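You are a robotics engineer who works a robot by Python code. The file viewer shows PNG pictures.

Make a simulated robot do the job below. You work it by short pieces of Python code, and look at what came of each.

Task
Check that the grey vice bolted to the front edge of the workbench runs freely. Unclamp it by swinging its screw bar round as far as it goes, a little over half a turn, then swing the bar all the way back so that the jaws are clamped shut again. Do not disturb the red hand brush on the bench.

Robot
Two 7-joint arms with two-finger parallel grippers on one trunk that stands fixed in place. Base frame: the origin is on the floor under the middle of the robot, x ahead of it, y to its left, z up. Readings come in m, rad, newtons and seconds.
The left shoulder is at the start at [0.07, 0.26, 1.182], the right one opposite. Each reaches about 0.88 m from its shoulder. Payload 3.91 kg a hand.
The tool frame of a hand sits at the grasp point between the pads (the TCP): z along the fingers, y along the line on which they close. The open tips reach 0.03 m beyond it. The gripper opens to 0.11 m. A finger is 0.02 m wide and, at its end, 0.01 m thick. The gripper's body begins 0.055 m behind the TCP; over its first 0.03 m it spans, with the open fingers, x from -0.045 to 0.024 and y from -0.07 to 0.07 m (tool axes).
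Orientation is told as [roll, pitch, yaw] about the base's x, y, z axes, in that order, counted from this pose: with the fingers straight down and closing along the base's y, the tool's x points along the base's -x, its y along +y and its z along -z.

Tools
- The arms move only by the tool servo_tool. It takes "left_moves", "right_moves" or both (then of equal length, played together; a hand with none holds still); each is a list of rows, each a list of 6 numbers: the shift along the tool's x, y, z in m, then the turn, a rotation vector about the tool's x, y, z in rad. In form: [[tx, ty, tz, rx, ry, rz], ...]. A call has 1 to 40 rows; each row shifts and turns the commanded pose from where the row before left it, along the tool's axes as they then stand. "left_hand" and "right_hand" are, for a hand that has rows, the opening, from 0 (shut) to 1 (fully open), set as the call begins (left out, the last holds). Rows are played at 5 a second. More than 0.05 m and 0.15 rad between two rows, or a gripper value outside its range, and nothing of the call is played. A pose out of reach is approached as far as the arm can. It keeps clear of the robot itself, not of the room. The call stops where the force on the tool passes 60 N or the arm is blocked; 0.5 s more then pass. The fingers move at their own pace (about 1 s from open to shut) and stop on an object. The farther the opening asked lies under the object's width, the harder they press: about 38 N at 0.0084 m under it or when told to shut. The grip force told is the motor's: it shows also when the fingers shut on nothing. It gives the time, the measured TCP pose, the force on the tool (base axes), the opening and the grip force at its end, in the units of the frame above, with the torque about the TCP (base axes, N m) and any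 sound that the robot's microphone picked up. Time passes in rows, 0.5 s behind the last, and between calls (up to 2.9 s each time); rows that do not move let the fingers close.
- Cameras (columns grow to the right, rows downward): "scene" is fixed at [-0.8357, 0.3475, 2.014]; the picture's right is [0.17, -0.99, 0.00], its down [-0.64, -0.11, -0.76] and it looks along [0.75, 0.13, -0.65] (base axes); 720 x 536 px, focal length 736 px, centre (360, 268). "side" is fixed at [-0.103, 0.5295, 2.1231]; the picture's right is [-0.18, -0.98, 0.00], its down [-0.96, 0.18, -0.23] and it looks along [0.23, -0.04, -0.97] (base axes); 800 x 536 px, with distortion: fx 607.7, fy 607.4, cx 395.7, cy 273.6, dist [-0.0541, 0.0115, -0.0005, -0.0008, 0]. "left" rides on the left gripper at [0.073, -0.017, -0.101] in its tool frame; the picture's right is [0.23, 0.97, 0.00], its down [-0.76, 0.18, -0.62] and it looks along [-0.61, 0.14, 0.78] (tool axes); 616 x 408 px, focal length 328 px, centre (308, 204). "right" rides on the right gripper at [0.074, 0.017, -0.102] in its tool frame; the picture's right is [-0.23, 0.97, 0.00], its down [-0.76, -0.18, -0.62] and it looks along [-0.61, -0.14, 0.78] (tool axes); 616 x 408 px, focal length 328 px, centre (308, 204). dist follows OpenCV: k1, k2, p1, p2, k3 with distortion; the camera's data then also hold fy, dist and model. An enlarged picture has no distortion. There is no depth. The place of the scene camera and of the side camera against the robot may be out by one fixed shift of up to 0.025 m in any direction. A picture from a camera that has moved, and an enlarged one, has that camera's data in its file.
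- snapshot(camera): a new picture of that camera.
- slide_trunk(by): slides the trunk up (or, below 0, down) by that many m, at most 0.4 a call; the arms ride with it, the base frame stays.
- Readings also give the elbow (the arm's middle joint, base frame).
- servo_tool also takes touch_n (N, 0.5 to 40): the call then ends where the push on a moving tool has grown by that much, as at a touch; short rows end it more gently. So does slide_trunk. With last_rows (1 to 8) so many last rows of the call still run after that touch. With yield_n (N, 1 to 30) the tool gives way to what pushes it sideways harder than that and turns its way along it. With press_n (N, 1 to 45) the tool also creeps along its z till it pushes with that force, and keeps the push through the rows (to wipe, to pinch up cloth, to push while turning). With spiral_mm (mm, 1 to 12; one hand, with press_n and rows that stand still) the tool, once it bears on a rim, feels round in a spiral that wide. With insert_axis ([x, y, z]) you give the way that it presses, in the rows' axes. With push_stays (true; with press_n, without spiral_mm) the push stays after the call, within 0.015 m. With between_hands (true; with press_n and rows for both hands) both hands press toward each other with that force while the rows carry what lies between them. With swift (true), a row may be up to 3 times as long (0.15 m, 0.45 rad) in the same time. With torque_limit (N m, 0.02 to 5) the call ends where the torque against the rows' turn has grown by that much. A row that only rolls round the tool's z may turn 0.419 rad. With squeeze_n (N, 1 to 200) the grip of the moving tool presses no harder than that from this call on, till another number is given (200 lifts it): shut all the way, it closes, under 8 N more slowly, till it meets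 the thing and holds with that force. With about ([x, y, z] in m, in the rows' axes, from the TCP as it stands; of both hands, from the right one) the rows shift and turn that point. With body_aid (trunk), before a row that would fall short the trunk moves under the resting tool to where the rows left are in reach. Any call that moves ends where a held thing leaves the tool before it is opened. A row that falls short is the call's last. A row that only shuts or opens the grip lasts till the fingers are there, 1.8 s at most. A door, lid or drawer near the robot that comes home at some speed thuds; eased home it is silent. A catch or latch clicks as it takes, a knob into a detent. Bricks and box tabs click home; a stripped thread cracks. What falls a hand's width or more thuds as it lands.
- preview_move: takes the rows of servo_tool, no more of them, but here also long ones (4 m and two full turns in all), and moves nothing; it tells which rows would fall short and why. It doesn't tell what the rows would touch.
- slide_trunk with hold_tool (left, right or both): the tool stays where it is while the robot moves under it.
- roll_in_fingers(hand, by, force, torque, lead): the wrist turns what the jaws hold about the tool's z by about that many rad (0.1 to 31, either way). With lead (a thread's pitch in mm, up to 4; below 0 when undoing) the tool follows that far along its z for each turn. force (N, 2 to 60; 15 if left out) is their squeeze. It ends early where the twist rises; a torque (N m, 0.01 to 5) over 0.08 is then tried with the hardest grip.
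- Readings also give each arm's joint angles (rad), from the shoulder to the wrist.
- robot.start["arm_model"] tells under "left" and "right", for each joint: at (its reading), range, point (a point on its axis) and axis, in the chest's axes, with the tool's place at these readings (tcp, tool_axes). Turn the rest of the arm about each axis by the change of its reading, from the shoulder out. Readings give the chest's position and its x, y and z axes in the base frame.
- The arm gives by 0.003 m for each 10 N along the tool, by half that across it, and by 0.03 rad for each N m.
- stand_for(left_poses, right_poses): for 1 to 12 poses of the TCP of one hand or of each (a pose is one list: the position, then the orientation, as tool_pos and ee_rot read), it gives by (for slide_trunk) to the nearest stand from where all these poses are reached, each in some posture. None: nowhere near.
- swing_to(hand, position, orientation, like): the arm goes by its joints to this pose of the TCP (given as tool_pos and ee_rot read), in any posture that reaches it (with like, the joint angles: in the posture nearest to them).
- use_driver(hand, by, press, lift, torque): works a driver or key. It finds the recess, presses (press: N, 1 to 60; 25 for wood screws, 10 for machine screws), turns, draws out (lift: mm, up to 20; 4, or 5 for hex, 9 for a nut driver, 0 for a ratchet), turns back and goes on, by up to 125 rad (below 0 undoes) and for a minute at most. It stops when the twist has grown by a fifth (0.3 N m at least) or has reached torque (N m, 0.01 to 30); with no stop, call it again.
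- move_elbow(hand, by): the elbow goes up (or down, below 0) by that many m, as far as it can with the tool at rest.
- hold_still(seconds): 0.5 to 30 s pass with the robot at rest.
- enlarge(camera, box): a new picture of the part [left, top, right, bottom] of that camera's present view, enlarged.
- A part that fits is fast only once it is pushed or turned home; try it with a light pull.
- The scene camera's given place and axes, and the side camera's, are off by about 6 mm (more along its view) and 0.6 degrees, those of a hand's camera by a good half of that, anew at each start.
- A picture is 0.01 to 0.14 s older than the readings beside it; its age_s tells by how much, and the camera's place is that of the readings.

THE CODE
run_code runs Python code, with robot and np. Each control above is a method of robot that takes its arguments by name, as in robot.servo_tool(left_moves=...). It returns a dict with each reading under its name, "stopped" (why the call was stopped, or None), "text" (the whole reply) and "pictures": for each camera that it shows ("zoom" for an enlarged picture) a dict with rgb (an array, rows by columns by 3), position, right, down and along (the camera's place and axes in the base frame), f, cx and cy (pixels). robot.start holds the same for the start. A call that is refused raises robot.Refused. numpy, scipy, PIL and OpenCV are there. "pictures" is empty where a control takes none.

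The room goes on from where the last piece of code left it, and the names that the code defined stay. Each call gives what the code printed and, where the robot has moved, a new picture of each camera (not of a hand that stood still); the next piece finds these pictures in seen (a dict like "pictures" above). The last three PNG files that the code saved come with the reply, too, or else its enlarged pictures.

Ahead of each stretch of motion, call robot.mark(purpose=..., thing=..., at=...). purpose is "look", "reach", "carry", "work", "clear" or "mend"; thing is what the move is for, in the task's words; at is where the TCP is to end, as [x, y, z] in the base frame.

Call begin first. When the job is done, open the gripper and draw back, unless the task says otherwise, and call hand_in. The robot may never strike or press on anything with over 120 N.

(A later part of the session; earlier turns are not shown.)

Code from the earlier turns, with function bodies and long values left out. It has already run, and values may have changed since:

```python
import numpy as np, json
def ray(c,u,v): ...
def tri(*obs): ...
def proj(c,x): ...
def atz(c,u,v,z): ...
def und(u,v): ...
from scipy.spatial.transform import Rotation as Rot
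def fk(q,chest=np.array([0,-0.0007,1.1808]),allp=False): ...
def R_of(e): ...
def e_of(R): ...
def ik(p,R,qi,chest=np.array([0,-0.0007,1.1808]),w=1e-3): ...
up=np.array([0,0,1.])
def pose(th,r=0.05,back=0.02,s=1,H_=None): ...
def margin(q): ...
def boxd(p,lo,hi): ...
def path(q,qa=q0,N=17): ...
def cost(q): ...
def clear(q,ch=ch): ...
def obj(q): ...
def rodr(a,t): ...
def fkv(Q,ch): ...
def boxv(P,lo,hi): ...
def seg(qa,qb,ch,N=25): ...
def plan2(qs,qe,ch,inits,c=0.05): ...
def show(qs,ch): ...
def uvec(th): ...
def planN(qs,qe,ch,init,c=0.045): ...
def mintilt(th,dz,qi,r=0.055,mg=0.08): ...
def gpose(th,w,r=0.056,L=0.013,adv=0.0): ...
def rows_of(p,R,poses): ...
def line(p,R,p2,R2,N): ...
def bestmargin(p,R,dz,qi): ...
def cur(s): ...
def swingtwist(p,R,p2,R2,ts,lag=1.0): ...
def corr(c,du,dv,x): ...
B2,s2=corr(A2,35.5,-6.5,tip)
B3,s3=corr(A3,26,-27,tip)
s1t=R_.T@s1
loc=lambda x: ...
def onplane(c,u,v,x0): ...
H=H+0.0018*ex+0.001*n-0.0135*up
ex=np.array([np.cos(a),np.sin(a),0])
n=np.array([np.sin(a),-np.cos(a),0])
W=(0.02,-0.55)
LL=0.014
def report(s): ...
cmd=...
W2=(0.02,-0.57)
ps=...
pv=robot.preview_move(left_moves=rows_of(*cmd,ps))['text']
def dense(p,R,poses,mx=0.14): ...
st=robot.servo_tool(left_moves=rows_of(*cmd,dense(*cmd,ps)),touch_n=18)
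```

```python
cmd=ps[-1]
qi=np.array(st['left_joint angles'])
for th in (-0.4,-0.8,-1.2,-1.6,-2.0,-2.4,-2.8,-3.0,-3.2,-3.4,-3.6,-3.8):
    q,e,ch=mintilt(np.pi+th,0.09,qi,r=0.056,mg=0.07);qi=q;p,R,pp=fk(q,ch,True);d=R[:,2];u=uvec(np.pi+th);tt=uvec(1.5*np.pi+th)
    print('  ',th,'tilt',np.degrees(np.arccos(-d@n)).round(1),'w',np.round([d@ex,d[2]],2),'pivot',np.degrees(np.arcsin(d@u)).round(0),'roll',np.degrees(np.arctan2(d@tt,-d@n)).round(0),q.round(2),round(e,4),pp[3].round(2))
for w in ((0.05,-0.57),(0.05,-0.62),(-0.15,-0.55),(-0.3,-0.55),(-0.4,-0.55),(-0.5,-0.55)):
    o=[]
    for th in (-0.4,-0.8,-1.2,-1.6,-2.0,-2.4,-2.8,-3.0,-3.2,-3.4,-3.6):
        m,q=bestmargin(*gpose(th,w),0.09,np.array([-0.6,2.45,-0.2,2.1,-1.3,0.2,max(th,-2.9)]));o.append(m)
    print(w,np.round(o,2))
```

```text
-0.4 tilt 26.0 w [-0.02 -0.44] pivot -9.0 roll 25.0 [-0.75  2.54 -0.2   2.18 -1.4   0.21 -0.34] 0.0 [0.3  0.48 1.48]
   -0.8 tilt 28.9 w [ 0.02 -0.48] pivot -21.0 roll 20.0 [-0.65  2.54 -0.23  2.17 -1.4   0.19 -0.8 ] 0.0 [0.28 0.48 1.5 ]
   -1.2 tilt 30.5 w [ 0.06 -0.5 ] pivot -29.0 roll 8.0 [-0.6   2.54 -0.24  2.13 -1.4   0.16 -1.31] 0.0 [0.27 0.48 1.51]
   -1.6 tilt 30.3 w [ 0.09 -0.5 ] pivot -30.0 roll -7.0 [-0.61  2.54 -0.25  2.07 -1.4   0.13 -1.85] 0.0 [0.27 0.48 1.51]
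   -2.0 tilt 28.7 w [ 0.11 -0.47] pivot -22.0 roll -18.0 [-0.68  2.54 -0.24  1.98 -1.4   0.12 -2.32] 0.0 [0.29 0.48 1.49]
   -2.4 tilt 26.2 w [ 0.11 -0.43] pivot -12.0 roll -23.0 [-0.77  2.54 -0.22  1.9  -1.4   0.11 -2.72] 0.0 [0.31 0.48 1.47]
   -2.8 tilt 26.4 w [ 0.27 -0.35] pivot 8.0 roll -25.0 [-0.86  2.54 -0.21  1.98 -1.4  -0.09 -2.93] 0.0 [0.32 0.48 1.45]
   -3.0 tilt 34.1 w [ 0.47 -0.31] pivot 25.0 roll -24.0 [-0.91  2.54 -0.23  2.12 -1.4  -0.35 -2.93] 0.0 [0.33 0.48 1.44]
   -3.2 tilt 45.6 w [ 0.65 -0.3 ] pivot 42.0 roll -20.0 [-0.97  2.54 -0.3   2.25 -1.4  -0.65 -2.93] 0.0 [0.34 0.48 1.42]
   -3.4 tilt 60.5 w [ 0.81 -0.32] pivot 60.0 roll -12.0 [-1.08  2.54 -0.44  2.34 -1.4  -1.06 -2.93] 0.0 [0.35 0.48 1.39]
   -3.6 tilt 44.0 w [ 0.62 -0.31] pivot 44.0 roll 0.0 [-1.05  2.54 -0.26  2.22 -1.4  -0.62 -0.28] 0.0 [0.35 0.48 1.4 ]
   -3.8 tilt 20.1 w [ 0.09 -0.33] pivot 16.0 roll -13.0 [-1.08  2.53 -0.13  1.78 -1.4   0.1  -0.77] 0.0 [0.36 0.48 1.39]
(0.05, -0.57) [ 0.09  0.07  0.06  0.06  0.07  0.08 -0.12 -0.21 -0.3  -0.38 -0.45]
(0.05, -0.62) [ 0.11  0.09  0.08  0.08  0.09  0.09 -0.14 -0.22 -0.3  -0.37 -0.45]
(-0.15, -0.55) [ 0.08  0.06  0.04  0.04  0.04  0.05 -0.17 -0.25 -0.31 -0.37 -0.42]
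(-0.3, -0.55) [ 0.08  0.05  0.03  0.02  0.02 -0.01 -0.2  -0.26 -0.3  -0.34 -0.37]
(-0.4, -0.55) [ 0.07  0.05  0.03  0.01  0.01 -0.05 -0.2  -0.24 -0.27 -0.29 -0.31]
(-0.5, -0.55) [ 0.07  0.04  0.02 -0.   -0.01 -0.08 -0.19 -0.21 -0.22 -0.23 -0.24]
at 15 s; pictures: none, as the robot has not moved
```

```python
from scipy.interpolate import PchipInterpolator as PC
Wf=PC([0,0.34,0.9,1.5,2.1,2.55,2.9,3.9],[(0.02,-0.55),(0.02,-0.57),(0.06,-0.59),(0.12,-0.58),(0.2,-0.52),(0.32,-0.45),(0.42,-0.41),(0.44,-0.40)])
def cw(s,r=0.057,L=0.013,smax=2.88,off=0.0):
    sc=max(s,0)
    p,R=gpose(-min(s,smax),Wf(sc),r=r,L=L,adv=0.0008*sc)
    p=p+r*(uvec(np.pi-s)-uvec(np.pi-min(s,smax)))+off*R[:,1]
    return p,R
def bodyclear(p,R,op,adv):
    G=np.array([[x,sg*(op/2+y),z] for x in np.linspace(-0.01,0.01,5) for sg in (-1,1) for z in np.linspace(-0.02,0.03,11) for y in np.linspace(0,0.01 if z>0.005 else 0.015,3)])
    Pw=p+G@R.T-H;e=np.abs(Pw@ex)-0.040;nn=Pw@n-adv+0.0195;z=Pw[:,2]
    f=np.maximum(nn,nn*0.87+(z-0.022)*0.5)
    return np.where((e>0)&(f>0),np.hypot(e,f),np.maximum(e,f)).min()
ss=np.arange(0.46,2.89,0.11)
q=np.array(st['left_joint angles'])
for s in list(ss)+[3.0,3.2,3.4,3.6,3.8]:
    p,R=cw(s);m,q=bestmargin(p,R,0.09,q);ul=R.T@uvec(np.pi-s)
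    print(round(s,2),'margin',round(m,3),'q7',round(q[6],2),'clear',round(bodyclear(p,R,0.01 if s<2.9 else 0.03,0.0008*s),4),'bar in tool',ul.round(2))
print(robot.preview_move(left_moves=rows_of(*cmd,[cw(s) for s in list(ss)+[3.0,3.2,3.4,3.6,3.8]]))['text'])
```

```text
0.46 margin 0.084 q7 -0.43 clear 0.0048 bar in tool [-0.96  0.   -0.28]
0.57 margin 0.081 q7 -0.55 clear 0.0073 bar in tool [-0.94 -0.   -0.34]
0.68 margin 0.078 q7 -0.67 clear 0.0095 bar in tool [-0.92 -0.   -0.4 ]
0.79 margin 0.075 q7 -0.8 clear 0.0114 bar in tool [-0.89  0.   -0.45]
0.9 margin 0.072 q7 -0.94 clear 0.0136 bar in tool [-0.87  0.   -0.5 ]
1.01 margin 0.07 q7 -1.08 clear 0.0157 bar in tool [-0.84 -0.   -0.54]
1.12 margin 0.068 q7 -1.24 clear 0.0172 bar in tool [-0.83  0.   -0.56]
1.23 margin 0.066 q7 -1.39 clear 0.0179 bar in tool [-0.81 -0.   -0.58]
1.34 margin 0.066 q7 -1.55 clear 0.0184 bar in tool [-0.81 -0.   -0.59]
1.45 margin 0.066 q7 -1.71 clear 0.0187 bar in tool [-0.81 -0.   -0.59]
1.56 margin 0.066 q7 -1.86 clear 0.0187 bar in tool [-0.82 -0.   -0.58]
1.67 margin 0.067 q7 -2.01 clear 0.0185 bar in tool [-0.83 -0.   -0.55]
1.78 margin 0.066 q7 -2.14 clear 0.0182 bar in tool [-0.86 -0.   -0.52]
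1.89 margin 0.066 q7 -2.26 clear 0.0173 bar in tool [-0.88 -0.   -0.47]
2.0 margin 0.066 q7 -2.37 clear 0.0158 bar in tool [-0.91 -0.   -0.41]
2.11 margin 0.067 q7 -2.47 clear 0.014 bar in tool [-0.94 -0.   -0.34]
2.22 margin 0.067 q7 -2.56 clear 0.0119 bar in tool [-0.96  0.   -0.26]
2.33 margin 0.068 q7 -2.63 clear 0.0096 bar in tool [-0.98 -0.   -0.18]
2.44 margin 0.069 q7 -2.7 clear 0.0071 bar in tool [-1.    0.   -0.08]
2.55 margin 0.07 q7 -2.76 clear 0.0046 bar in tool [-1.   -0.    0.01]
2.66 margin 0.072 q7 -2.81 clear 0.0021 bar in tool [-0.99  0.    0.11]
2.77 margin 0.074 q7 -2.87 clear 0.0048 bar in tool [-0.98  0.    0.22]
2.88 margin 0.069 q7 -2.93 clear 0.0068 bar in tool [-0.95 -0.    0.3 ]
3.0 margin 0.08 q7 -2.92 clear 0.0039 bar in tool [-0.93 -0.1   0.36]
3.2 margin 0.085 q7 -2.89 clear 0.0041 bar in tool [-0.85 -0.27  0.45]
3.4 margin 0.087 q7 -2.86 clear 0.0025 bar in tool [-0.74 -0.42  0.52]
3.6 margin 0.087 q7 -2.82 clear 0.0004 bar in tool [-0.6  -0.56  0.57]
3.8 margin 0.085 q7 -2.77 clear -0.0034 bar in tool [-0.44 -0.68  0.59]
every row is in reach
at 15 s; pictures: scene, side
```

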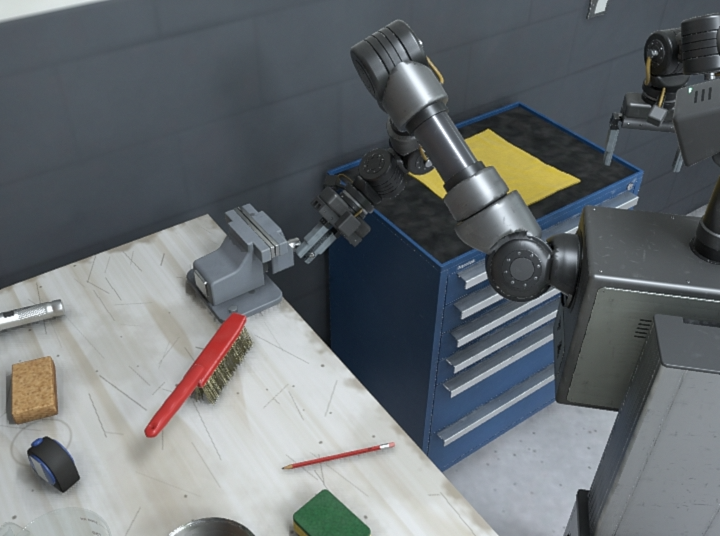

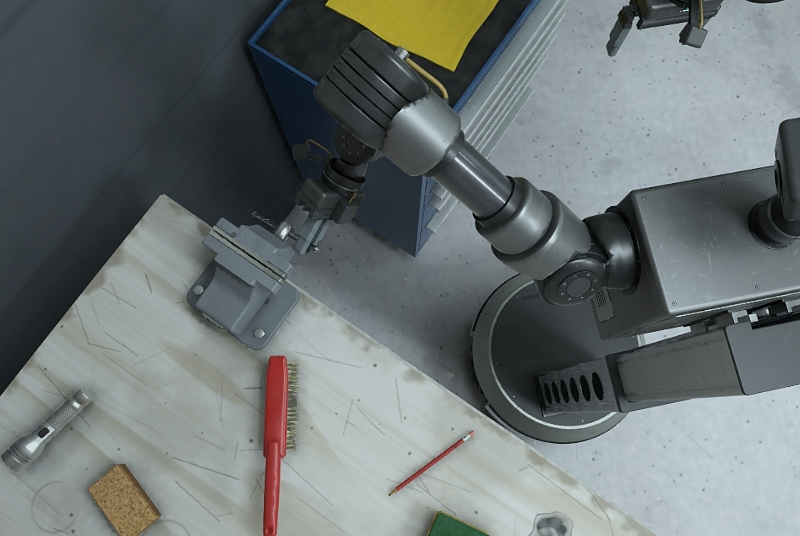

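```python
def cw2(s):return cw(s,r=np.interp(s,[0.34,2.4],[0.056,0.058]),L=np.interp(s,[0,0.34,2.4],[0.014,0.013,0.012]))
ps=[cw2(s) for s in ss]
robot.mark(purpose='work',thing='screw bar of the grey vice',at=[float(v) for v in cw2(3.4)[0]])
st=robot.servo_tool(left_moves=rows_of(*cmd,dense(*cmd,ps,0.148)),touch_n=22)
LL=0.012
th=report(st);print(2*np.pi-th,cur(st)[0]-ps[-1][0],Rot.from_matrix(cur(st)[1].T@ps[-1][1]).as_rotvec())
cmd=ps[-1] if not st['stopped'] else cur(st)
E1=robot.enlarge(camera='side',box=[195,165,345,265])['pictures']['zoom'];E2=robot.enlarge(camera='scene',box=[215,175,345,285])['pictures']['zoom'];E3=robot.enlarge(camera='left',box=[170,0,450,260])['pictures']['zoom']
```

```text
stopped None | th 3.372 r 0.0601 n 0.0006 | F tan,rad,ax [-1.1 -0.7  1.5] T [0.08, -0.13, 0.06] open 0.0096 grip 10.0 
 q [-0.791, 2.564, -0.283, 2.112, -1.278, -0.267, -2.911] chest [0.0011, -0.0011, 1.2711]
   time_s: 21.0
   left joints allow a turn about the tool's z of: [0.0, -5.934]
2.911253825836374 [ 0.0006  0.0029 -0.0014] [0.0067 0.0027 0.0114]
at 21 s; pictures: scene, left, side, 052_zoom.png, 053_zoom.png, 054_zoom.png
```

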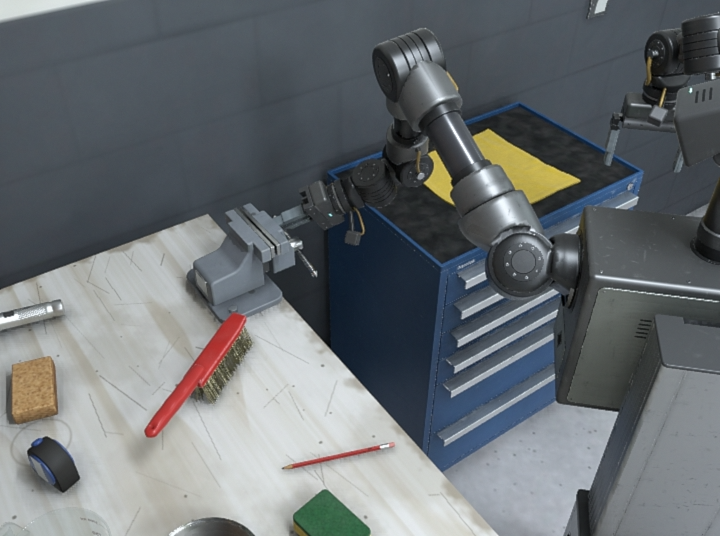

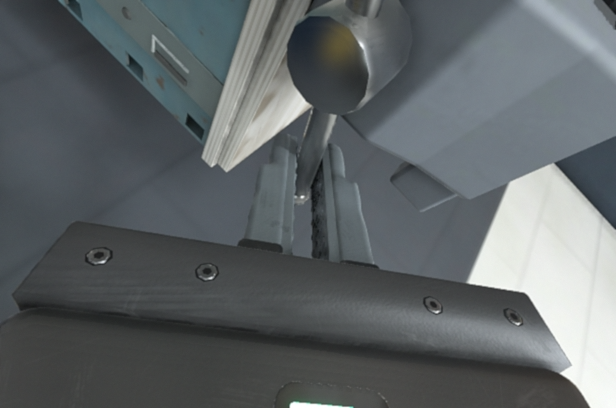

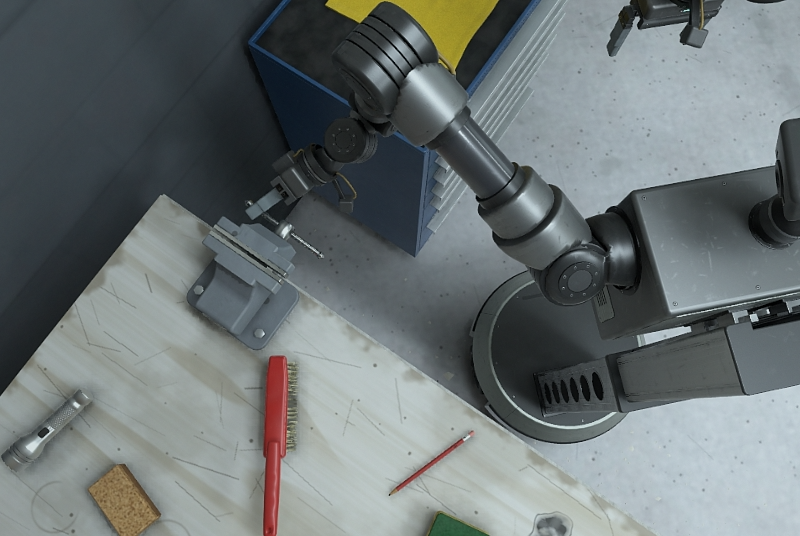

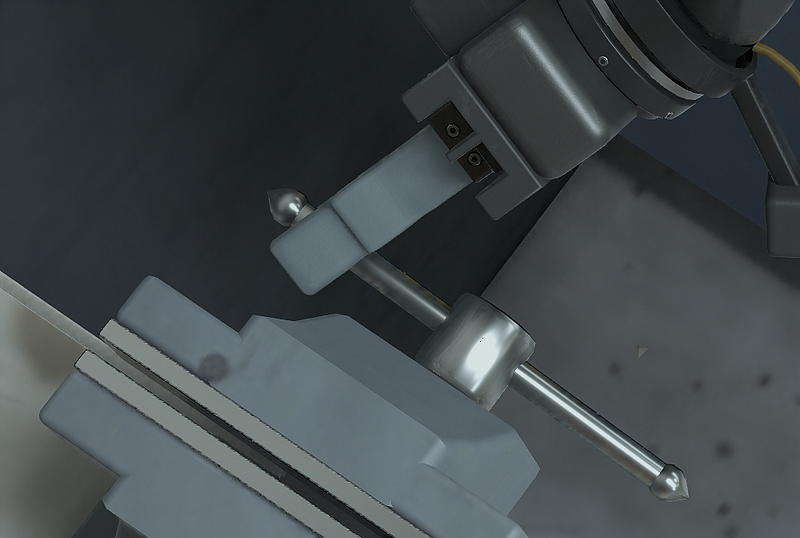

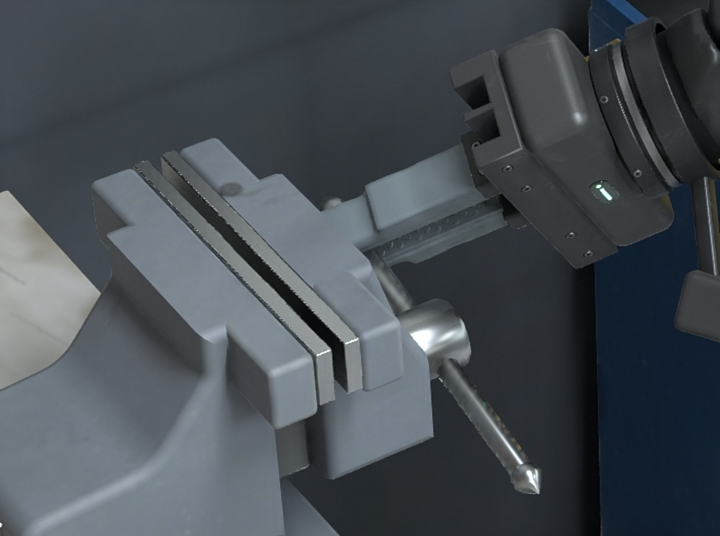

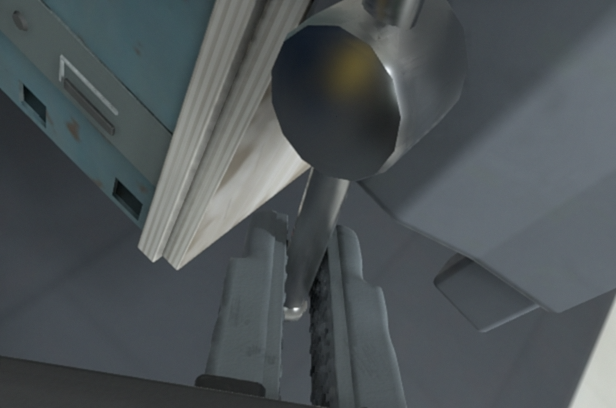

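```python
def shf(c,s):
    c=dict(c);c['position']=c['position']+s;return c
b0=tri((B2,504,453),(B3,295,458))[0]
def barang(c1,uv1,c2,uv2):
    b,e=tri((shf(c1,s2),*uv1),(shf(c2,s3),*uv2));l=np.array([(b-b0)@k for k in (ex,n,up)])
    print('ball vs start',l.round(4),e,'elev deg',np.degrees(np.arctan2(l[2],0.075-l[0])).round(1));return l
barang(E1,(668,482),E2,(526,477))
def fingerbar(p,R,op,s,adv):
    rr=np.linspace(0.015,0.077,125);rad=np.maximum(0.005,np.where(np.abs(rr-0.075)<3e-4,0.007,0))
    Pl=(H+adv*n+rr[:,None]*uvec(np.pi-s)-p)@R;o=[]
    for sg in (1,-1):
        lo=np.array([-0.01,op/2,-0.05]);hi=np.array([0.01,op/2+0.01,0.03]);Q=Pl*[1,sg,1]
        d=np.linalg.norm(np.maximum(0,np.maximum(lo-Q,Q-hi)),axis=1)-rad;i=d.argmin();o.append((d[i],rr[i],Pl[i,2]))
    return o
from scipy.optimize import brentq
def fork(s):
    return cw(s,r=np.interp(s,[2.88,3.1,3.5,3.9],[0.058,0.0585,0.060,0.063]),L=np.interp(s,[2.88,3.2,3.6],[0.012,0.015,0.017]))
op=0.026
for s in (2.88,3.0,3.1,3.2,3.3,3.4,3.5,3.6,3.7,3.8):
    p,R=fork(s);p=p+[0.0003,0.001,-0.0005];adv=0.0011*s
    sb=np.arange(s-0.45,s+0.45,0.005);D=[fingerbar(p,R,op,x,adv) for x in sb]
    ok=[i for i in range(len(sb)) if D[i][0][0]>0 and D[i][1][0]>0 and abs(sb[i]-s)<0.3]
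    if ok: print(s,'clear',round(bodyclear(p,R,op,adv),4),'bar from',sb[ok[0]].round(2),np.round(D[ok[0]][0],3),'to',sb[ok[-1]].round(2),np.round(D[ok[-1]][1],3))
    else: print(s,'binds',round(bodyclear(p,R,op,adv),4))
print(robot.preview_move(left_moves=rows_of(*cmd,[fork(s) for s in np.arange(2.95,3.81,0.07)]))['text'])
```

```text
ball vs start [ 0.0032  0.0026 -0.0201] [0.0009, 0.0009] elev deg -15.7
2.88 clear 0.006 bar from 2.74 [0.    0.068 0.014] to 2.99 [0.    0.075 0.025]
3.0 clear 0.0061 bar from 2.84 [0.    0.067 0.013] to 3.08 [0.    0.075 0.024]
3.1 clear 0.0065 bar from 2.95 [0.    0.045 0.006] to 3.15 [0.    0.075 0.023]
3.2 clear 0.0067 bar from 3.08 [0.    0.044 0.004] to 3.23 [0.    0.075 0.021]
3.3 clear 0.0065 bar from 3.22 [0.    0.043 0.004] to 3.31 [0.    0.075 0.021]
3.4 clear 0.0057 bar from 3.36 [0.    0.042 0.002] to 3.39 [0.    0.075 0.02 ]
3.5 binds 0.0044
3.6 binds 0.0029
3.7 binds 0.0014
3.8 binds -0.0005
every row is in reach
at 21 s; pictures: scene, side
```

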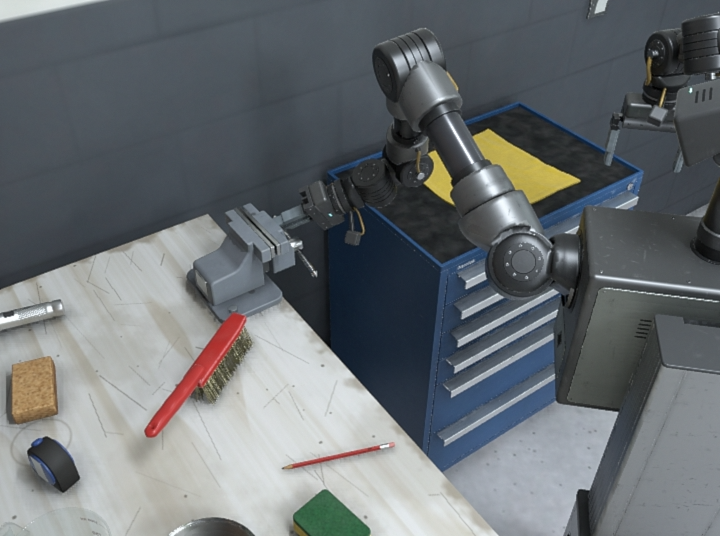

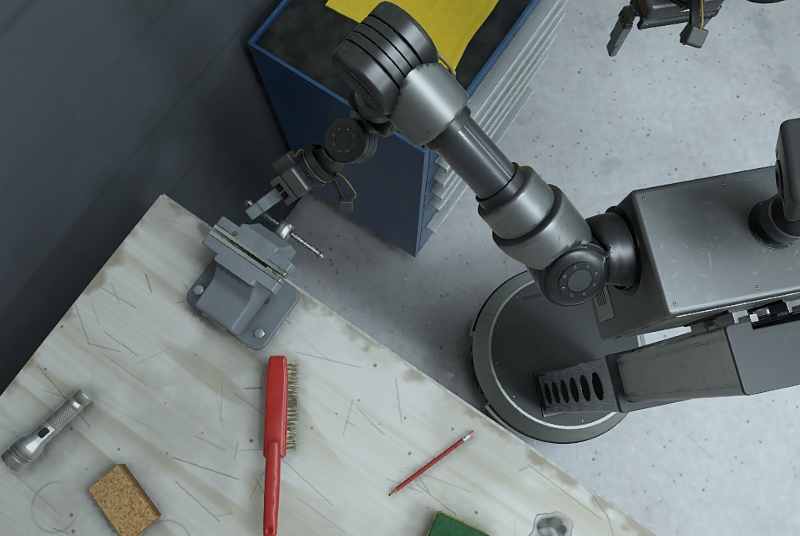

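```python
def fork(s):
    return cw(s,r=np.interp(s,[2.88,3.1,3.5,3.9],[0.058,0.059,0.061,0.065]),L=np.interp(s,[2.88,3.2,3.6],[0.012,0.0135,0.0145]))
op=0.034
for s in (2.88,3.0,3.1,3.2,3.3,3.4,3.5,3.6,3.7,3.8,3.9):
    p,R=fork(s);p=p+[0.0003,0.001,-0.0005];adv=0.0009*s
    sb=np.arange(s-0.45,s+0.45,0.005);D=[fingerbar(p,R,op,x,adv) for x in sb]
    ok=[i for i in range(len(sb)) if D[i][0][0]>0 and D[i][1][0]>0 and abs(sb[i]-s)<0.3]
    if ok: print(s,'clear',round(bodyclear(p,R,op,adv),4),'bar from',sb[ok[0]].round(2),np.round(D[ok[0]][0],3),'to',sb[ok[-1]].round(2),np.round(D[ok[-1]][1],3))
    else: print(s,'binds',round(bodyclear(p,R,op,adv),4))
sf=np.arange(2.95,3.81,0.06)
print(robot.preview_move(left_moves=rows_of(*cmd,[fork(s) for s in sf]))['text'])
```

```text
2.88 clear 0.0052 bar from 2.68 [0.    0.069 0.013] to 3.05 [0.    0.075 0.028]
3.0 clear 0.0054 bar from 2.78 [0.    0.068 0.012] to 3.13 [0.    0.075 0.027]
3.1 clear 0.0055 bar from 2.86 [0.    0.066 0.011] to 3.21 [0.    0.075 0.026]
3.2 clear 0.0058 bar from 2.99 [0.    0.044 0.004] to 3.3 [0.    0.075 0.025]
3.3 clear 0.0057 bar from 3.13 [0.    0.042 0.004] to 3.38 [0.    0.075 0.024]
3.4 clear 0.005 bar from 3.27 [0.    0.041 0.003] to 3.47 [0.    0.075 0.024]
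3.5 clear 0.0038 bar from 3.42 [0.    0.04  0.002] to 3.56 [0.    0.075 0.023]
3.6 clear 0.0026 bar from 3.58 [0.    0.04  0.001] to 3.66 [0.    0.075 0.022]
3.7 clear 0.0017 bar from 3.74 [0.    0.04  0.001] to 3.76 [0.    0.075 0.022]
3.8 binds -0.0011
3.9 clear -0.0024 bar from 4.18 [ 0.005  0.038 -0.003] to 4.2 [0.001 0.075 0.018]
every row is in reach
at 21 s; pictures: scene, side
```

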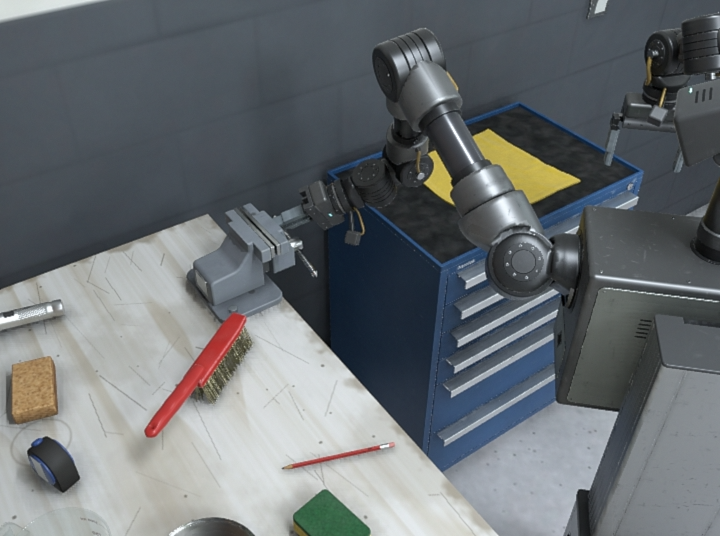

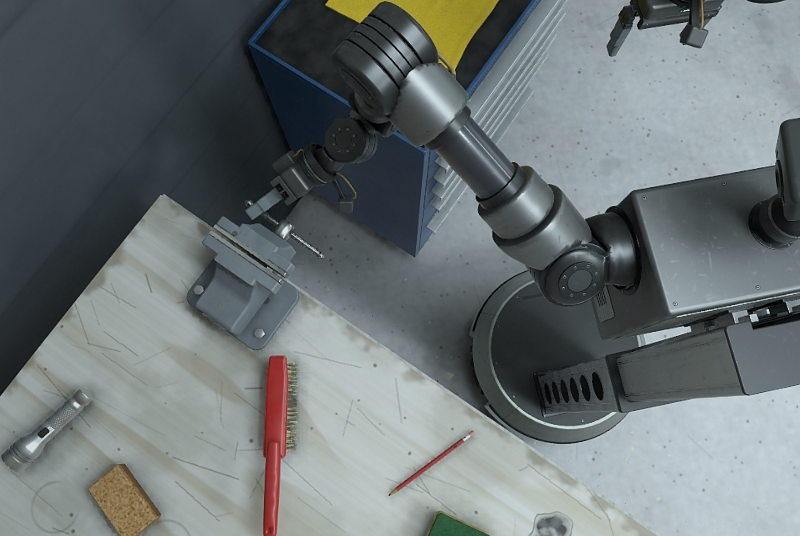

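```python
sf=np.r_[2.96,3.04,3.12,3.2,np.arange(3.26,3.71,0.04)]
ps=[fork(s) for s in sf]
st=robot.servo_tool(left_moves=rows_of(*cmd,ps),left_hand=0.31,touch_n=12)
LL=0.014
th=report(st);print(2*np.pi-th)
cmd=ps[-1] if not st['stopped'] else cur(st)
E1=robot.enlarge(camera='side',box=[195,165,345,265])['pictures']['zoom'];E2=robot.enlarge(camera='scene',box=[215,175,345,285])['pictures']['zoom'];E3=robot.enlarge(camera='left',box=[200,0,520,260])['pictures']['zoom']
```

```text
stopped None | th 2.593 r 0.0654 n 0.0007 | F tan,rad,ax [ 2.4 -0.1 -0.4] T [-0.02, 0.05, 0.02] open 0.0339 grip 0.5 
 q [-0.96, 2.539, -0.234, 2.086, -1.271, -0.333, -2.8] chest [0.0007, -0.001, 1.2712]
   time_s: 24.7
   left joints allow a turn about the tool's z of: [0.175, -5.76]
3.6906046539113526
at 25 s; pictures: scene, left, side, 061_zoom.png, 062_zoom.png, 063_zoom.png
```

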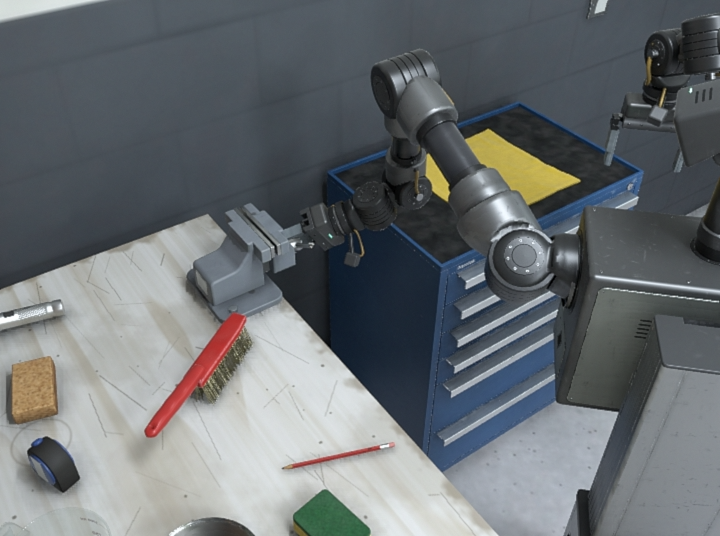

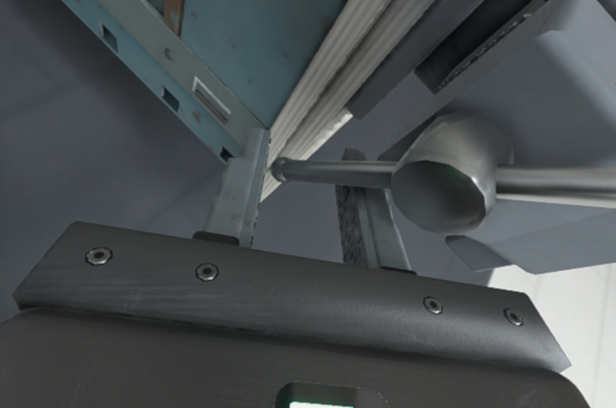

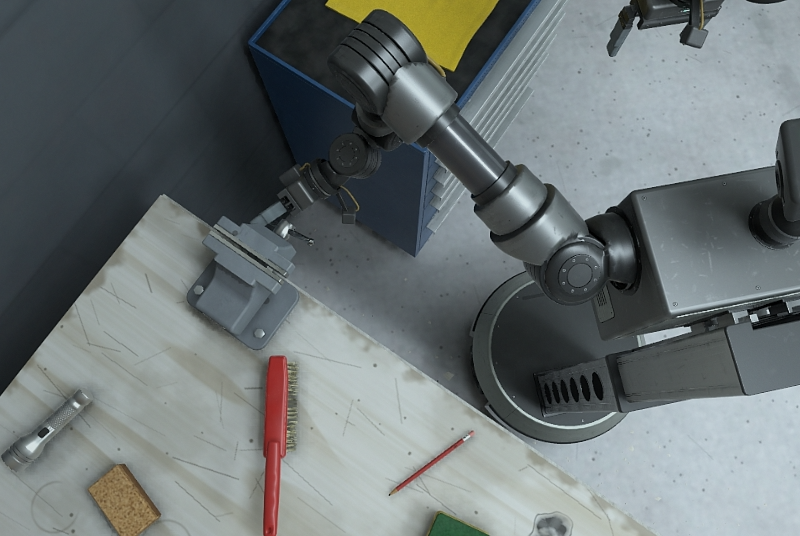

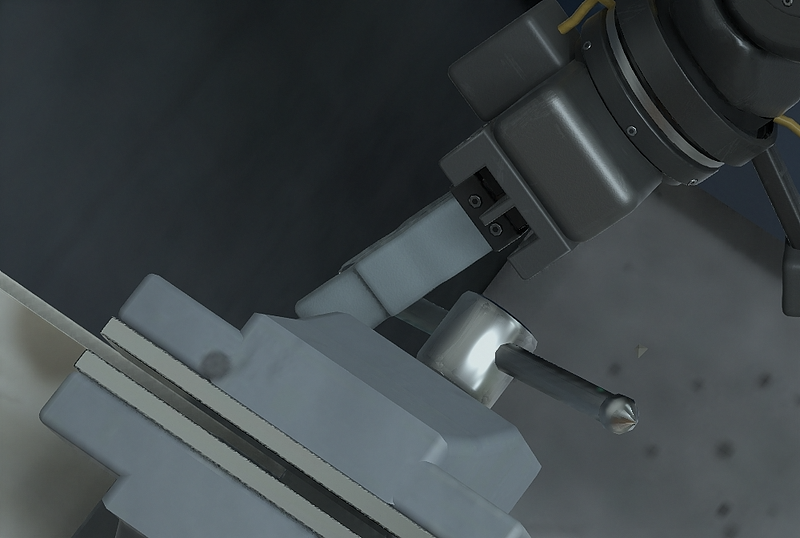

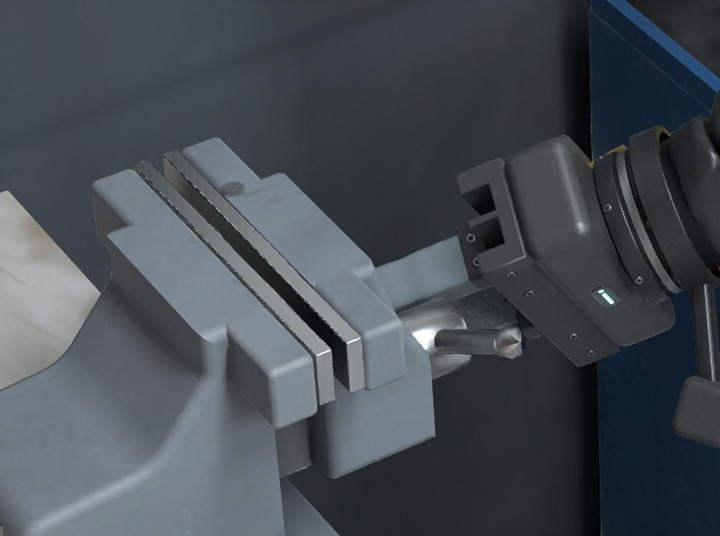

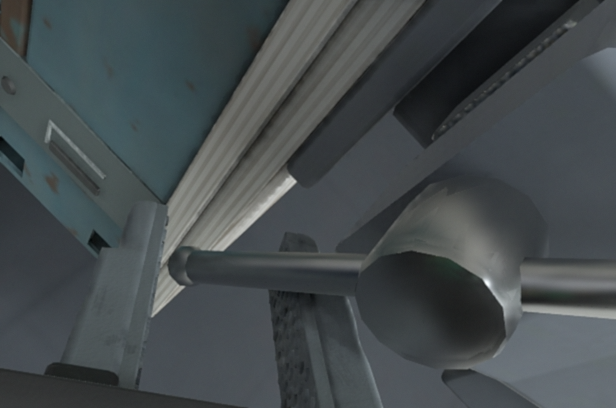

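```python
l=barang(E1,(619,414),E2,(508,343))
print('angle',np.pi+np.arctan2(l[2],0.075-l[0]))
def fingerbar(p,R,op,s,adv):
    rr=np.r_[np.linspace(0.015,0.075,121),0.079,0.083];rad=np.r_[np.full(120,0.005),0.0065,0.003,0.0]
    Pl=(H+adv*n+rr[:,None]*uvec(np.pi-s)-p)@R;o=[]
    for sg in (1,-1):
        lo=np.array([-0.01,op/2,-0.05]);hi=np.array([0.01,op/2+0.01,0.03]);Q=Pl*[1,sg,1]
        d=np.linalg.norm(np.maximum(0,np.maximum(lo-Q,Q-hi)),axis=1)-rad;i=d.argmin();o.append((d[i],rr[i],Pl[i,0],Pl[i,2]))
    return o
p,R=cur(st);print('err',p-cmd[0],Rot.from_matrix(R.T@cmd[1]).as_rotvec())
E3c=shf(E3,R@s1t)
for uv in ((183,266),(356,274),(530,286),(610,289)):print(uv,loc(onplane(E3c,*uv,H+0.0033*n)))
print('hub face',loc(onplane(E3c,433,308,H+0.0163*n)))
print('body far-bottom corner',loc(onplane(E3c,336,248,H-0.0167*n)))
for s in (3.6,3.65,3.7,3.75):print(s,np.round(fingerbar(p,R,0.034,s,0.0033),4))
def fork2(s):
    return cw(s,r=np.interp(s,[3.7,3.9,4.1],[0.063,0.066,0.068]),L=np.interp(s,[3.7,3.9,4.1],[0.0145,0.010,0.007]))
for s in (3.7,3.75,3.8,3.85,3.9,3.95,4.0):
    p,R=fork2(s);p=p+[0.0003,0.0015,-0.0005];adv=0.0009*s
    sb=np.arange(s-0.45,s+0.45,0.005);D=[fingerbar(p,R,op,x,adv) for x in sb]
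    ok=[i for i in range(len(sb)) if D[i][0][0]>0 and abs(sb[i]-s)<0.3]
    print(s,'clear',round(bodyclear(p,R,op,adv),4),'bar from',sb[ok[0]].round(2),np.round(D[ok[0]],4).tolist())
```

```text
ball vs start [0.013  0.0029 0.0402] [0.0005, 0.0005] elev deg 33.0
angle 3.7172023574433344
err [ 0.0003  0.0028 -0.0006] [0.0047 0.0012 0.0095]
(183, 266) [ 0.0606  0.0033 -0.0409]
(356, 274) [ 0.0171  0.0033 -0.012 ]
(530, 286) [-0.0087  0.0033  0.0061]
(610, 289) [-0.0177  0.0033  0.0118]
hub face [-0.002   0.0163 -0.0032]
body far-bottom corner [ 0.0347 -0.0167 -0.016 ]
3.6 [[-0.0049  0.0395  0.0101 -0.0016]
 [ 0.0073  0.075  -0.011   0.0186]]
3.65 [[-0.003   0.0395  0.0116 -0.0013]
 [ 0.005   0.075  -0.0081  0.0191]]
3.7 [[-0.001   0.0395  0.0132 -0.0011]
 [ 0.0028  0.075  -0.0051  0.0196]]
3.75 [[ 0.001   0.0395  0.0148 -0.0009]
 [ 0.0007  0.075  -0.002   0.0199]]
3.7 clear 0.0017 bar from 3.73 [[0.0001, 0.0395, 0.014, 0.0001], [0.0016, 0.075, -0.0036, 0.021]]
3.75 clear 0.0004 bar from 3.81 [[0.0001, 0.0395, 0.0144, 0.0007], [0.0007, 0.075, -0.0007, 0.0218]]
3.8 clear -0.0005 bar from 3.89 [[0.0001, 0.04, 0.0146, 0.0015], [0.0, 0.075, 0.0022, 0.0224]]
3.85 clear -0.0011 bar from 3.97 [[0.0, 0.0405, 0.0147, 0.0023], [-0.0002, 0.075, 0.0048, 0.0227]]
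3.9 clear -0.0028 bar from 4.05 [[0.0001, 0.041, 0.015, 0.003], [-0.0004, 0.075, 0.0077, 0.0229]]
3.95 clear -0.0034 bar from 4.12 [[0.0, 0.0415, 0.015, 0.0035], [-0.0003, 0.075, 0.0102, 0.0228]]
4.0 clear -0.0056 bar from 4.2 [[0.0002, 0.042, 0.0152, 0.0038], [0.0006, 0.075, 0.013, 0.0224]]
at 25 s; pictures: none, as the robot has not moved
```

```python
def bodyclear(p,R,op,adv):
    G=np.array([[x,sg*(op/2+y),z] for x in np.linspace(-0.01,0.01,5) for sg in (-1,1) for z in np.linspace(-0.02,0.03,21) for y in np.linspace(0,0.01 if z>0.005 else 0.015,3)])
    Pw=p+G@R.T-H;e=np.abs(Pw@ex)-0.038;nn=Pw@n-adv+0.0195;z=Pw[:,2]
    D=np.c_[e,np.maximum(nn,nn*0.87+(z-0.022)*0.5),-0.023-z]
    return np.where((D>0).any(1),np.linalg.norm(np.maximum(D,0),axis=1),D.max(1)).min()
def fork2(s):
    return cw(s,r=np.interp(s,[3.7,3.9,4.1],[0.063,0.0665,0.069]),L=np.interp(s,[3.7,3.9,4.1],[0.0145,0.009,0.006]))
sf2=np.arange(3.73,4.01,0.03);ps=[fork2(s) for s in sf2]
print([round(bodyclear(p+[0.0003,0.0025,-0.0005],R,0.038,0.0034),4) for p,R in ps])
pv=robot.preview_move(left_moves=rows_of(*cmd,ps))['text'];print(pv)
if 'every row' in pv:
    robot.mark(purpose='work',thing='screw bar of the grey vice',at=[float(v) for v in fork2(3.85)[0]])
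    st=robot.servo_tool(left_moves=rows_of(*cmd,ps),left_hand=0.345,touch_n=12)
    LL=0.012
    th=report(st);print(2*np.pi-th)
    cmd=ps[-1] if not st['stopped'] else cur(st)
    E1=robot.enlarge(camera='side',box=[195,165,345,265])['pictures']['zoom'];E2=robot.enlarge(camera='scene',box=[215,175,345,285])['pictures']['zoom'];E3=robot.enlarge(camera='left',box=[200,40,520,300])['pictures']['zoom']
```

```text
[np.float64(0.0012), np.float64(0.0012), np.float64(0.0001), np.float64(0.0001), np.float64(0.0007), np.float64(0.0022), np.float64(0.0026), np.float64(0.0038), np.float64(0.0053), np.float64(0.0058)]
every row is in reach
stopped None | th 2.312 r 0.0679 n 0.0058 | F tan,rad,ax [2.2 0.9 0.2] T [-0.02, 0.02, -0.08] open 0.0383 grip 0.2 
 q [-1.025, 2.555, -0.201, 2.114, -1.283, -0.335, -2.719] chest [0.0009, -0.0008, 1.2712]
   time_s: 27.1
   left joints allow a turn about the tool's z of: [0.175, -5.585]
3.9712116920099794
at 27 s; pictures: scene, left, side, 067_zoom.png, 068_zoom.png, 069_zoom.png
```

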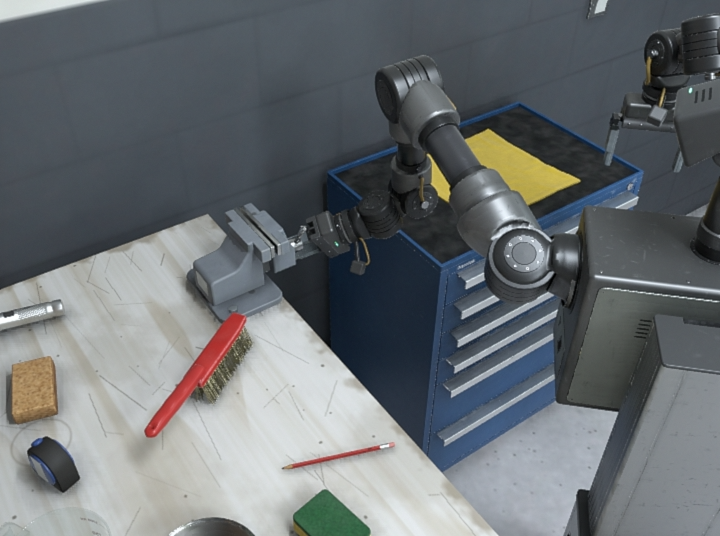

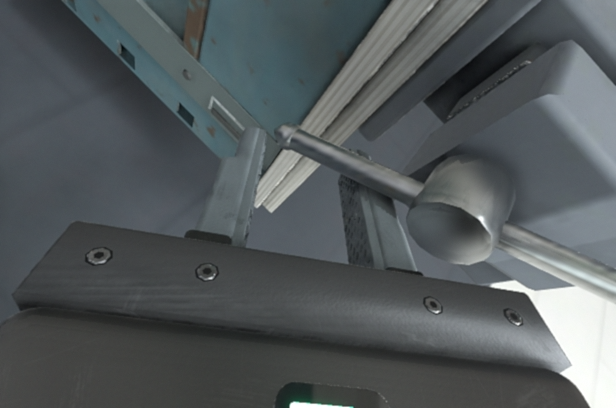

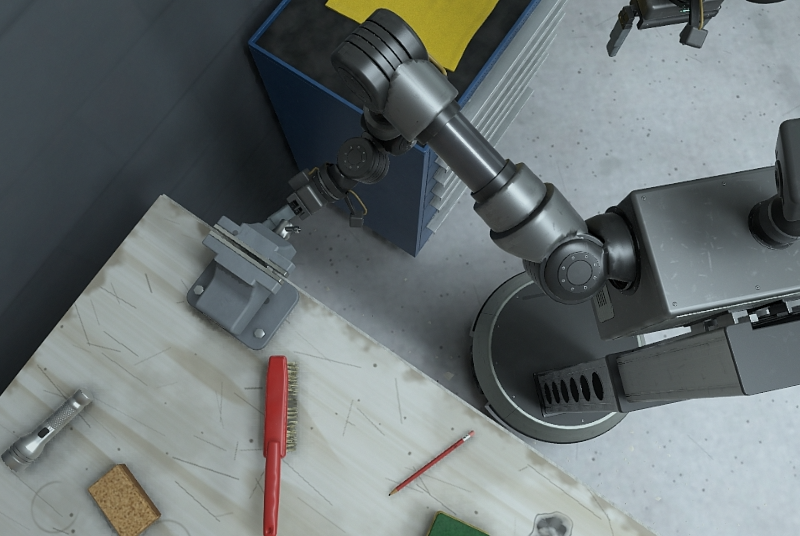

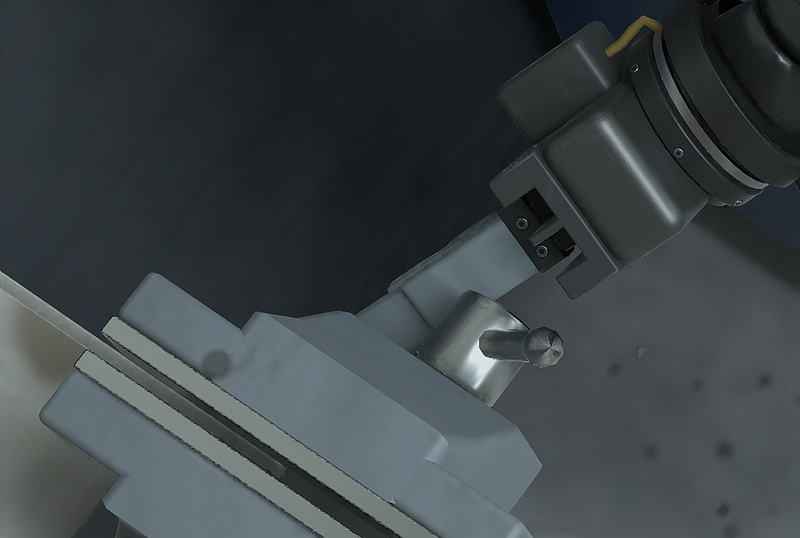

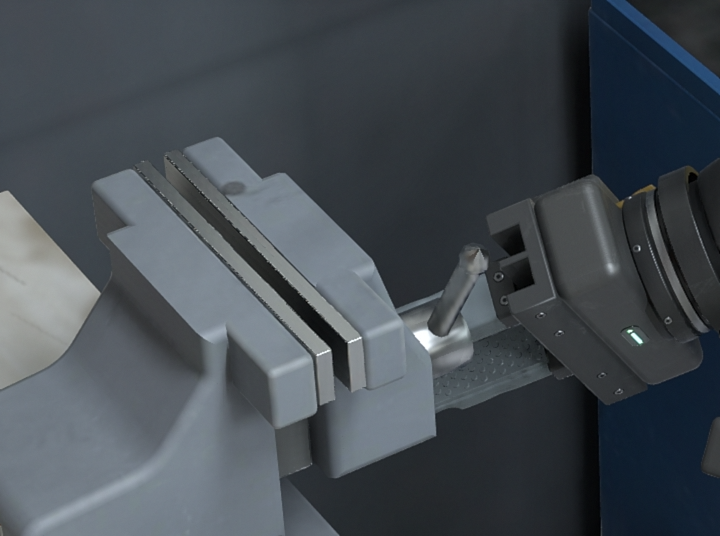

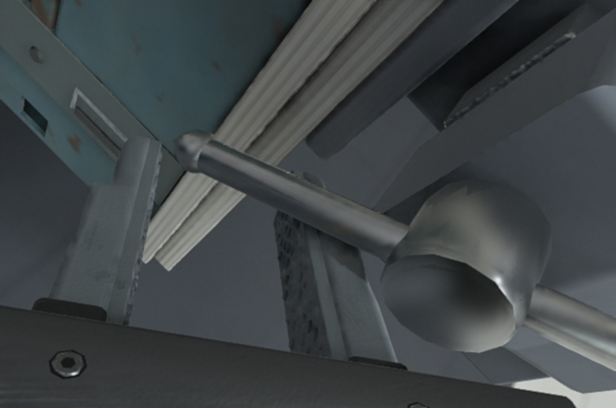

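```python
l=barang(E1,(543,346),E2,(473,259))
print('angle',np.pi+np.arctan2(l[2],0.075-l[0]))
p,R=cur(st);print('err',p-cmd[0],Rot.from_matrix(R.T@cmd[1]).as_rotvec())
for s in (4.05,4.1,4.15,4.2):print(s,np.round(fingerbar(p,R,0.038,s,0.0037),4).tolist())
print('rail corner',loc(p+R@[0.024,0.055,-0.055]))
pF,RF=cmd;sb0=4.15
def push(s):
    return pF+np.interp(s,[sb0,4.6],[0.040,0.045])*uvec(np.pi-s+0.05)-0.040*uvec(np.pi-sb0+0.05),RF
sf3=np.arange(4.19,4.76,0.05);ps=[push(s) for s in sf3]
for s,(p,R) in zip(sf3,ps):
    p=p+[0.0003,0.0025,-0.0005];print(round(s,2),round(bodyclear(p,R,0.038,0.004),4),np.round(fingerbar(p,R,0.038,s,0.004),4).tolist(),loc(p+R@[0.024,0.055,-0.055]))
print(robot.preview_move(left_moves=rows_of(*cmd,ps))['text'])
```

```text
ball vs start [0.038  0.0033 0.0647] [0.0001, 0.0001] elev deg 60.2
angle 4.193115309464923
err [ 0.0018  0.0032 -0.0006] [0.0023 0.0001 0.0064]
4.05 [[-0.0042, 0.043, 0.0107, 0.0047], [0.0061, 0.075, 0.004, 0.0234]]
4.1 [[-0.0021, 0.0425, 0.0128, 0.0042], [0.0049, 0.075, 0.0076, 0.023]]
4.15 [[-0.0, 0.042, 0.0149, 0.0036], [0.004, 0.083, 0.0103, 0.027]]
4.2 [[0.002, 0.041, 0.017, 0.0026], [0.0042, 0.075, 0.0148, 0.0218]]
rail corner [-0.0196  0.029   0.0141]
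4.19 0.0065 [[-0.0013, 0.041, 0.0137, 0.0027], [0.0031, 0.083, 0.0103, 0.0265]] [-0.0219  0.0283  0.0133]
4.24 0.0075 [[-0.0012, 0.041, 0.0138, 0.0023], [0.0037, 0.075, 0.0127, 0.0213]] [-0.0234  0.0283  0.0117]
4.29 0.0082 [[-0.0014, 0.03, 0.0136, -0.004], [0.0045, 0.075, 0.0143, 0.0205]] [-0.0249  0.0283  0.0103]
4.34 0.0092 [[-0.0019, 0.03, 0.0131, -0.0042], [0.0055, 0.075, 0.0159, 0.0197]] [-0.0266  0.0283  0.0089]
4.39 0.0096 [[-0.0024, 0.031, 0.0125, -0.0039], [0.0067, 0.075, 0.0175, 0.0189]] [-0.0283  0.0283  0.0075]
4.44 0.0103 [[-0.003, 0.0315, 0.012, -0.0038], [0.008, 0.075, 0.0189, 0.0181]] [-0.0301  0.0283  0.0063]
4.49 0.0113 [[-0.0035, 0.032, 0.0114, -0.0037], [0.0093, 0.075, 0.0203, 0.0172]] [-0.032   0.0283  0.0051]
4.54 0.0123 [[-0.004, 0.033, 0.011, -0.0034], [0.0107, 0.075, 0.0216, 0.0164]] [-0.034   0.0283  0.004 ]
4.59 0.0131 [[-0.0045, 0.0335, 0.0105, -0.0032], [0.0121, 0.075, 0.0229, 0.0155]] [-0.0361  0.0283  0.003 ]
4.64 0.0135 [[-0.0049, 0.034, 0.0101, -0.0029], [0.0133, 0.075, 0.0242, 0.0148]] [-0.0383  0.0283  0.0026]
4.69 0.0137 [[-0.005, 0.034, 0.0095, -0.0027], [0.0145, 0.075, 0.0255, 0.0141]] [-0.0406  0.0283  0.0024]
4.74 0.0138 [[-0.005, 0.034, 0.009, -0.0025], [0.0157, 0.075, 0.0267, 0.0134]] [-0.0428  0.0283  0.0023]
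every row is in reach
at 27 s; pictures: scene, side
```

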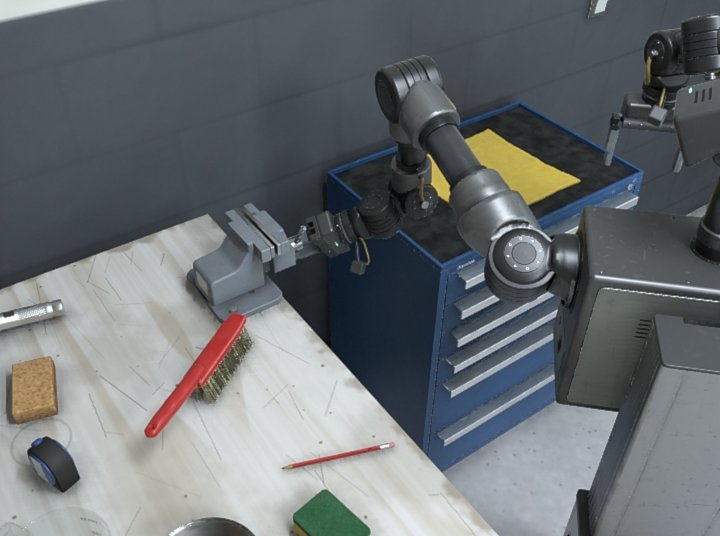

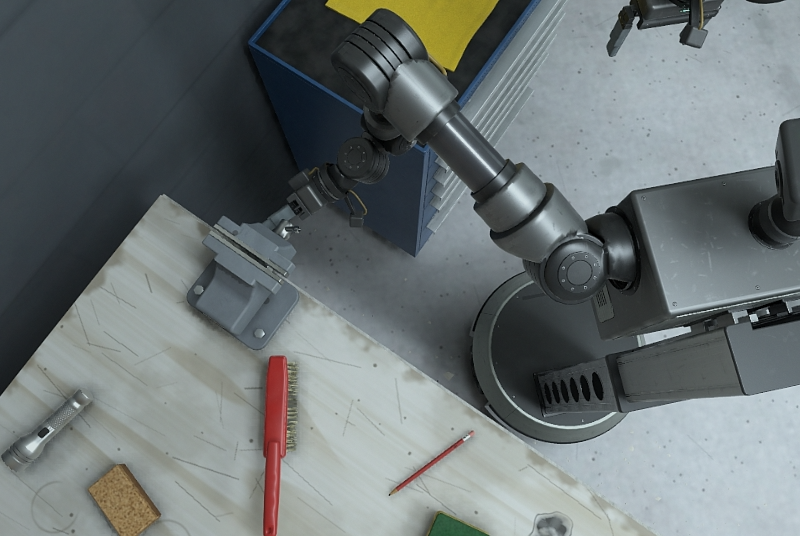

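```python
def push(s):
    return pF+np.interp(s,[sb0,4.6],[0.040,0.047])*uvec(np.pi-s+0.05)-0.040*uvec(np.pi-sb0+0.05),RF
sf3=np.arange(4.19,4.66,0.04);ps=[push(s) for s in sf3]
robot.mark(purpose='work',thing='screw bar of the grey vice',at=[float(v) for v in push(4.35)[0]])
st=robot.servo_tool(left_moves=rows_of(*cmd,ps),touch_n=12)
th=report(st);print(2*np.pi-th,st['left_force'],loc(cur(st)[0]),loc(pF))
cmd=ps[-1] if not st['stopped'] else cur(st)
E1=robot.enlarge(camera='side',box=[195,165,345,265])['pictures']['zoom'];E2=robot.enlarge(camera='scene',box=[215,175,345,285])['pictures']['zoom'];E3=robot.enlarge(camera='left',box=[200,40,520,300])['pictures']['zoom']
```

```text
stopped None | th 1.99 r 0.0704 n 0.0076 | F tan,rad,ax [ 3.6 -0.5  1.6] T [-0.01, 0.15, -0.04] open 0.038 grip 0.0 
 q [-1.082, 2.566, -0.18, 2.159, -1.295, -0.349, -2.625] chest [0.0015, -0.001, 1.2712]
   time_s: 30.0
   left joints allow a turn about the tool's z of: [0.349, -5.585]
4.293252247794348 [3.3, 1.0, 1.9] [ 0.0208  0.0221 -0.0571] [ 0.0344  0.0213 -0.0423]
at 30 s; pictures: scene, left, side, 074_zoom.png, 075_zoom.png, 076_zoom.png
```

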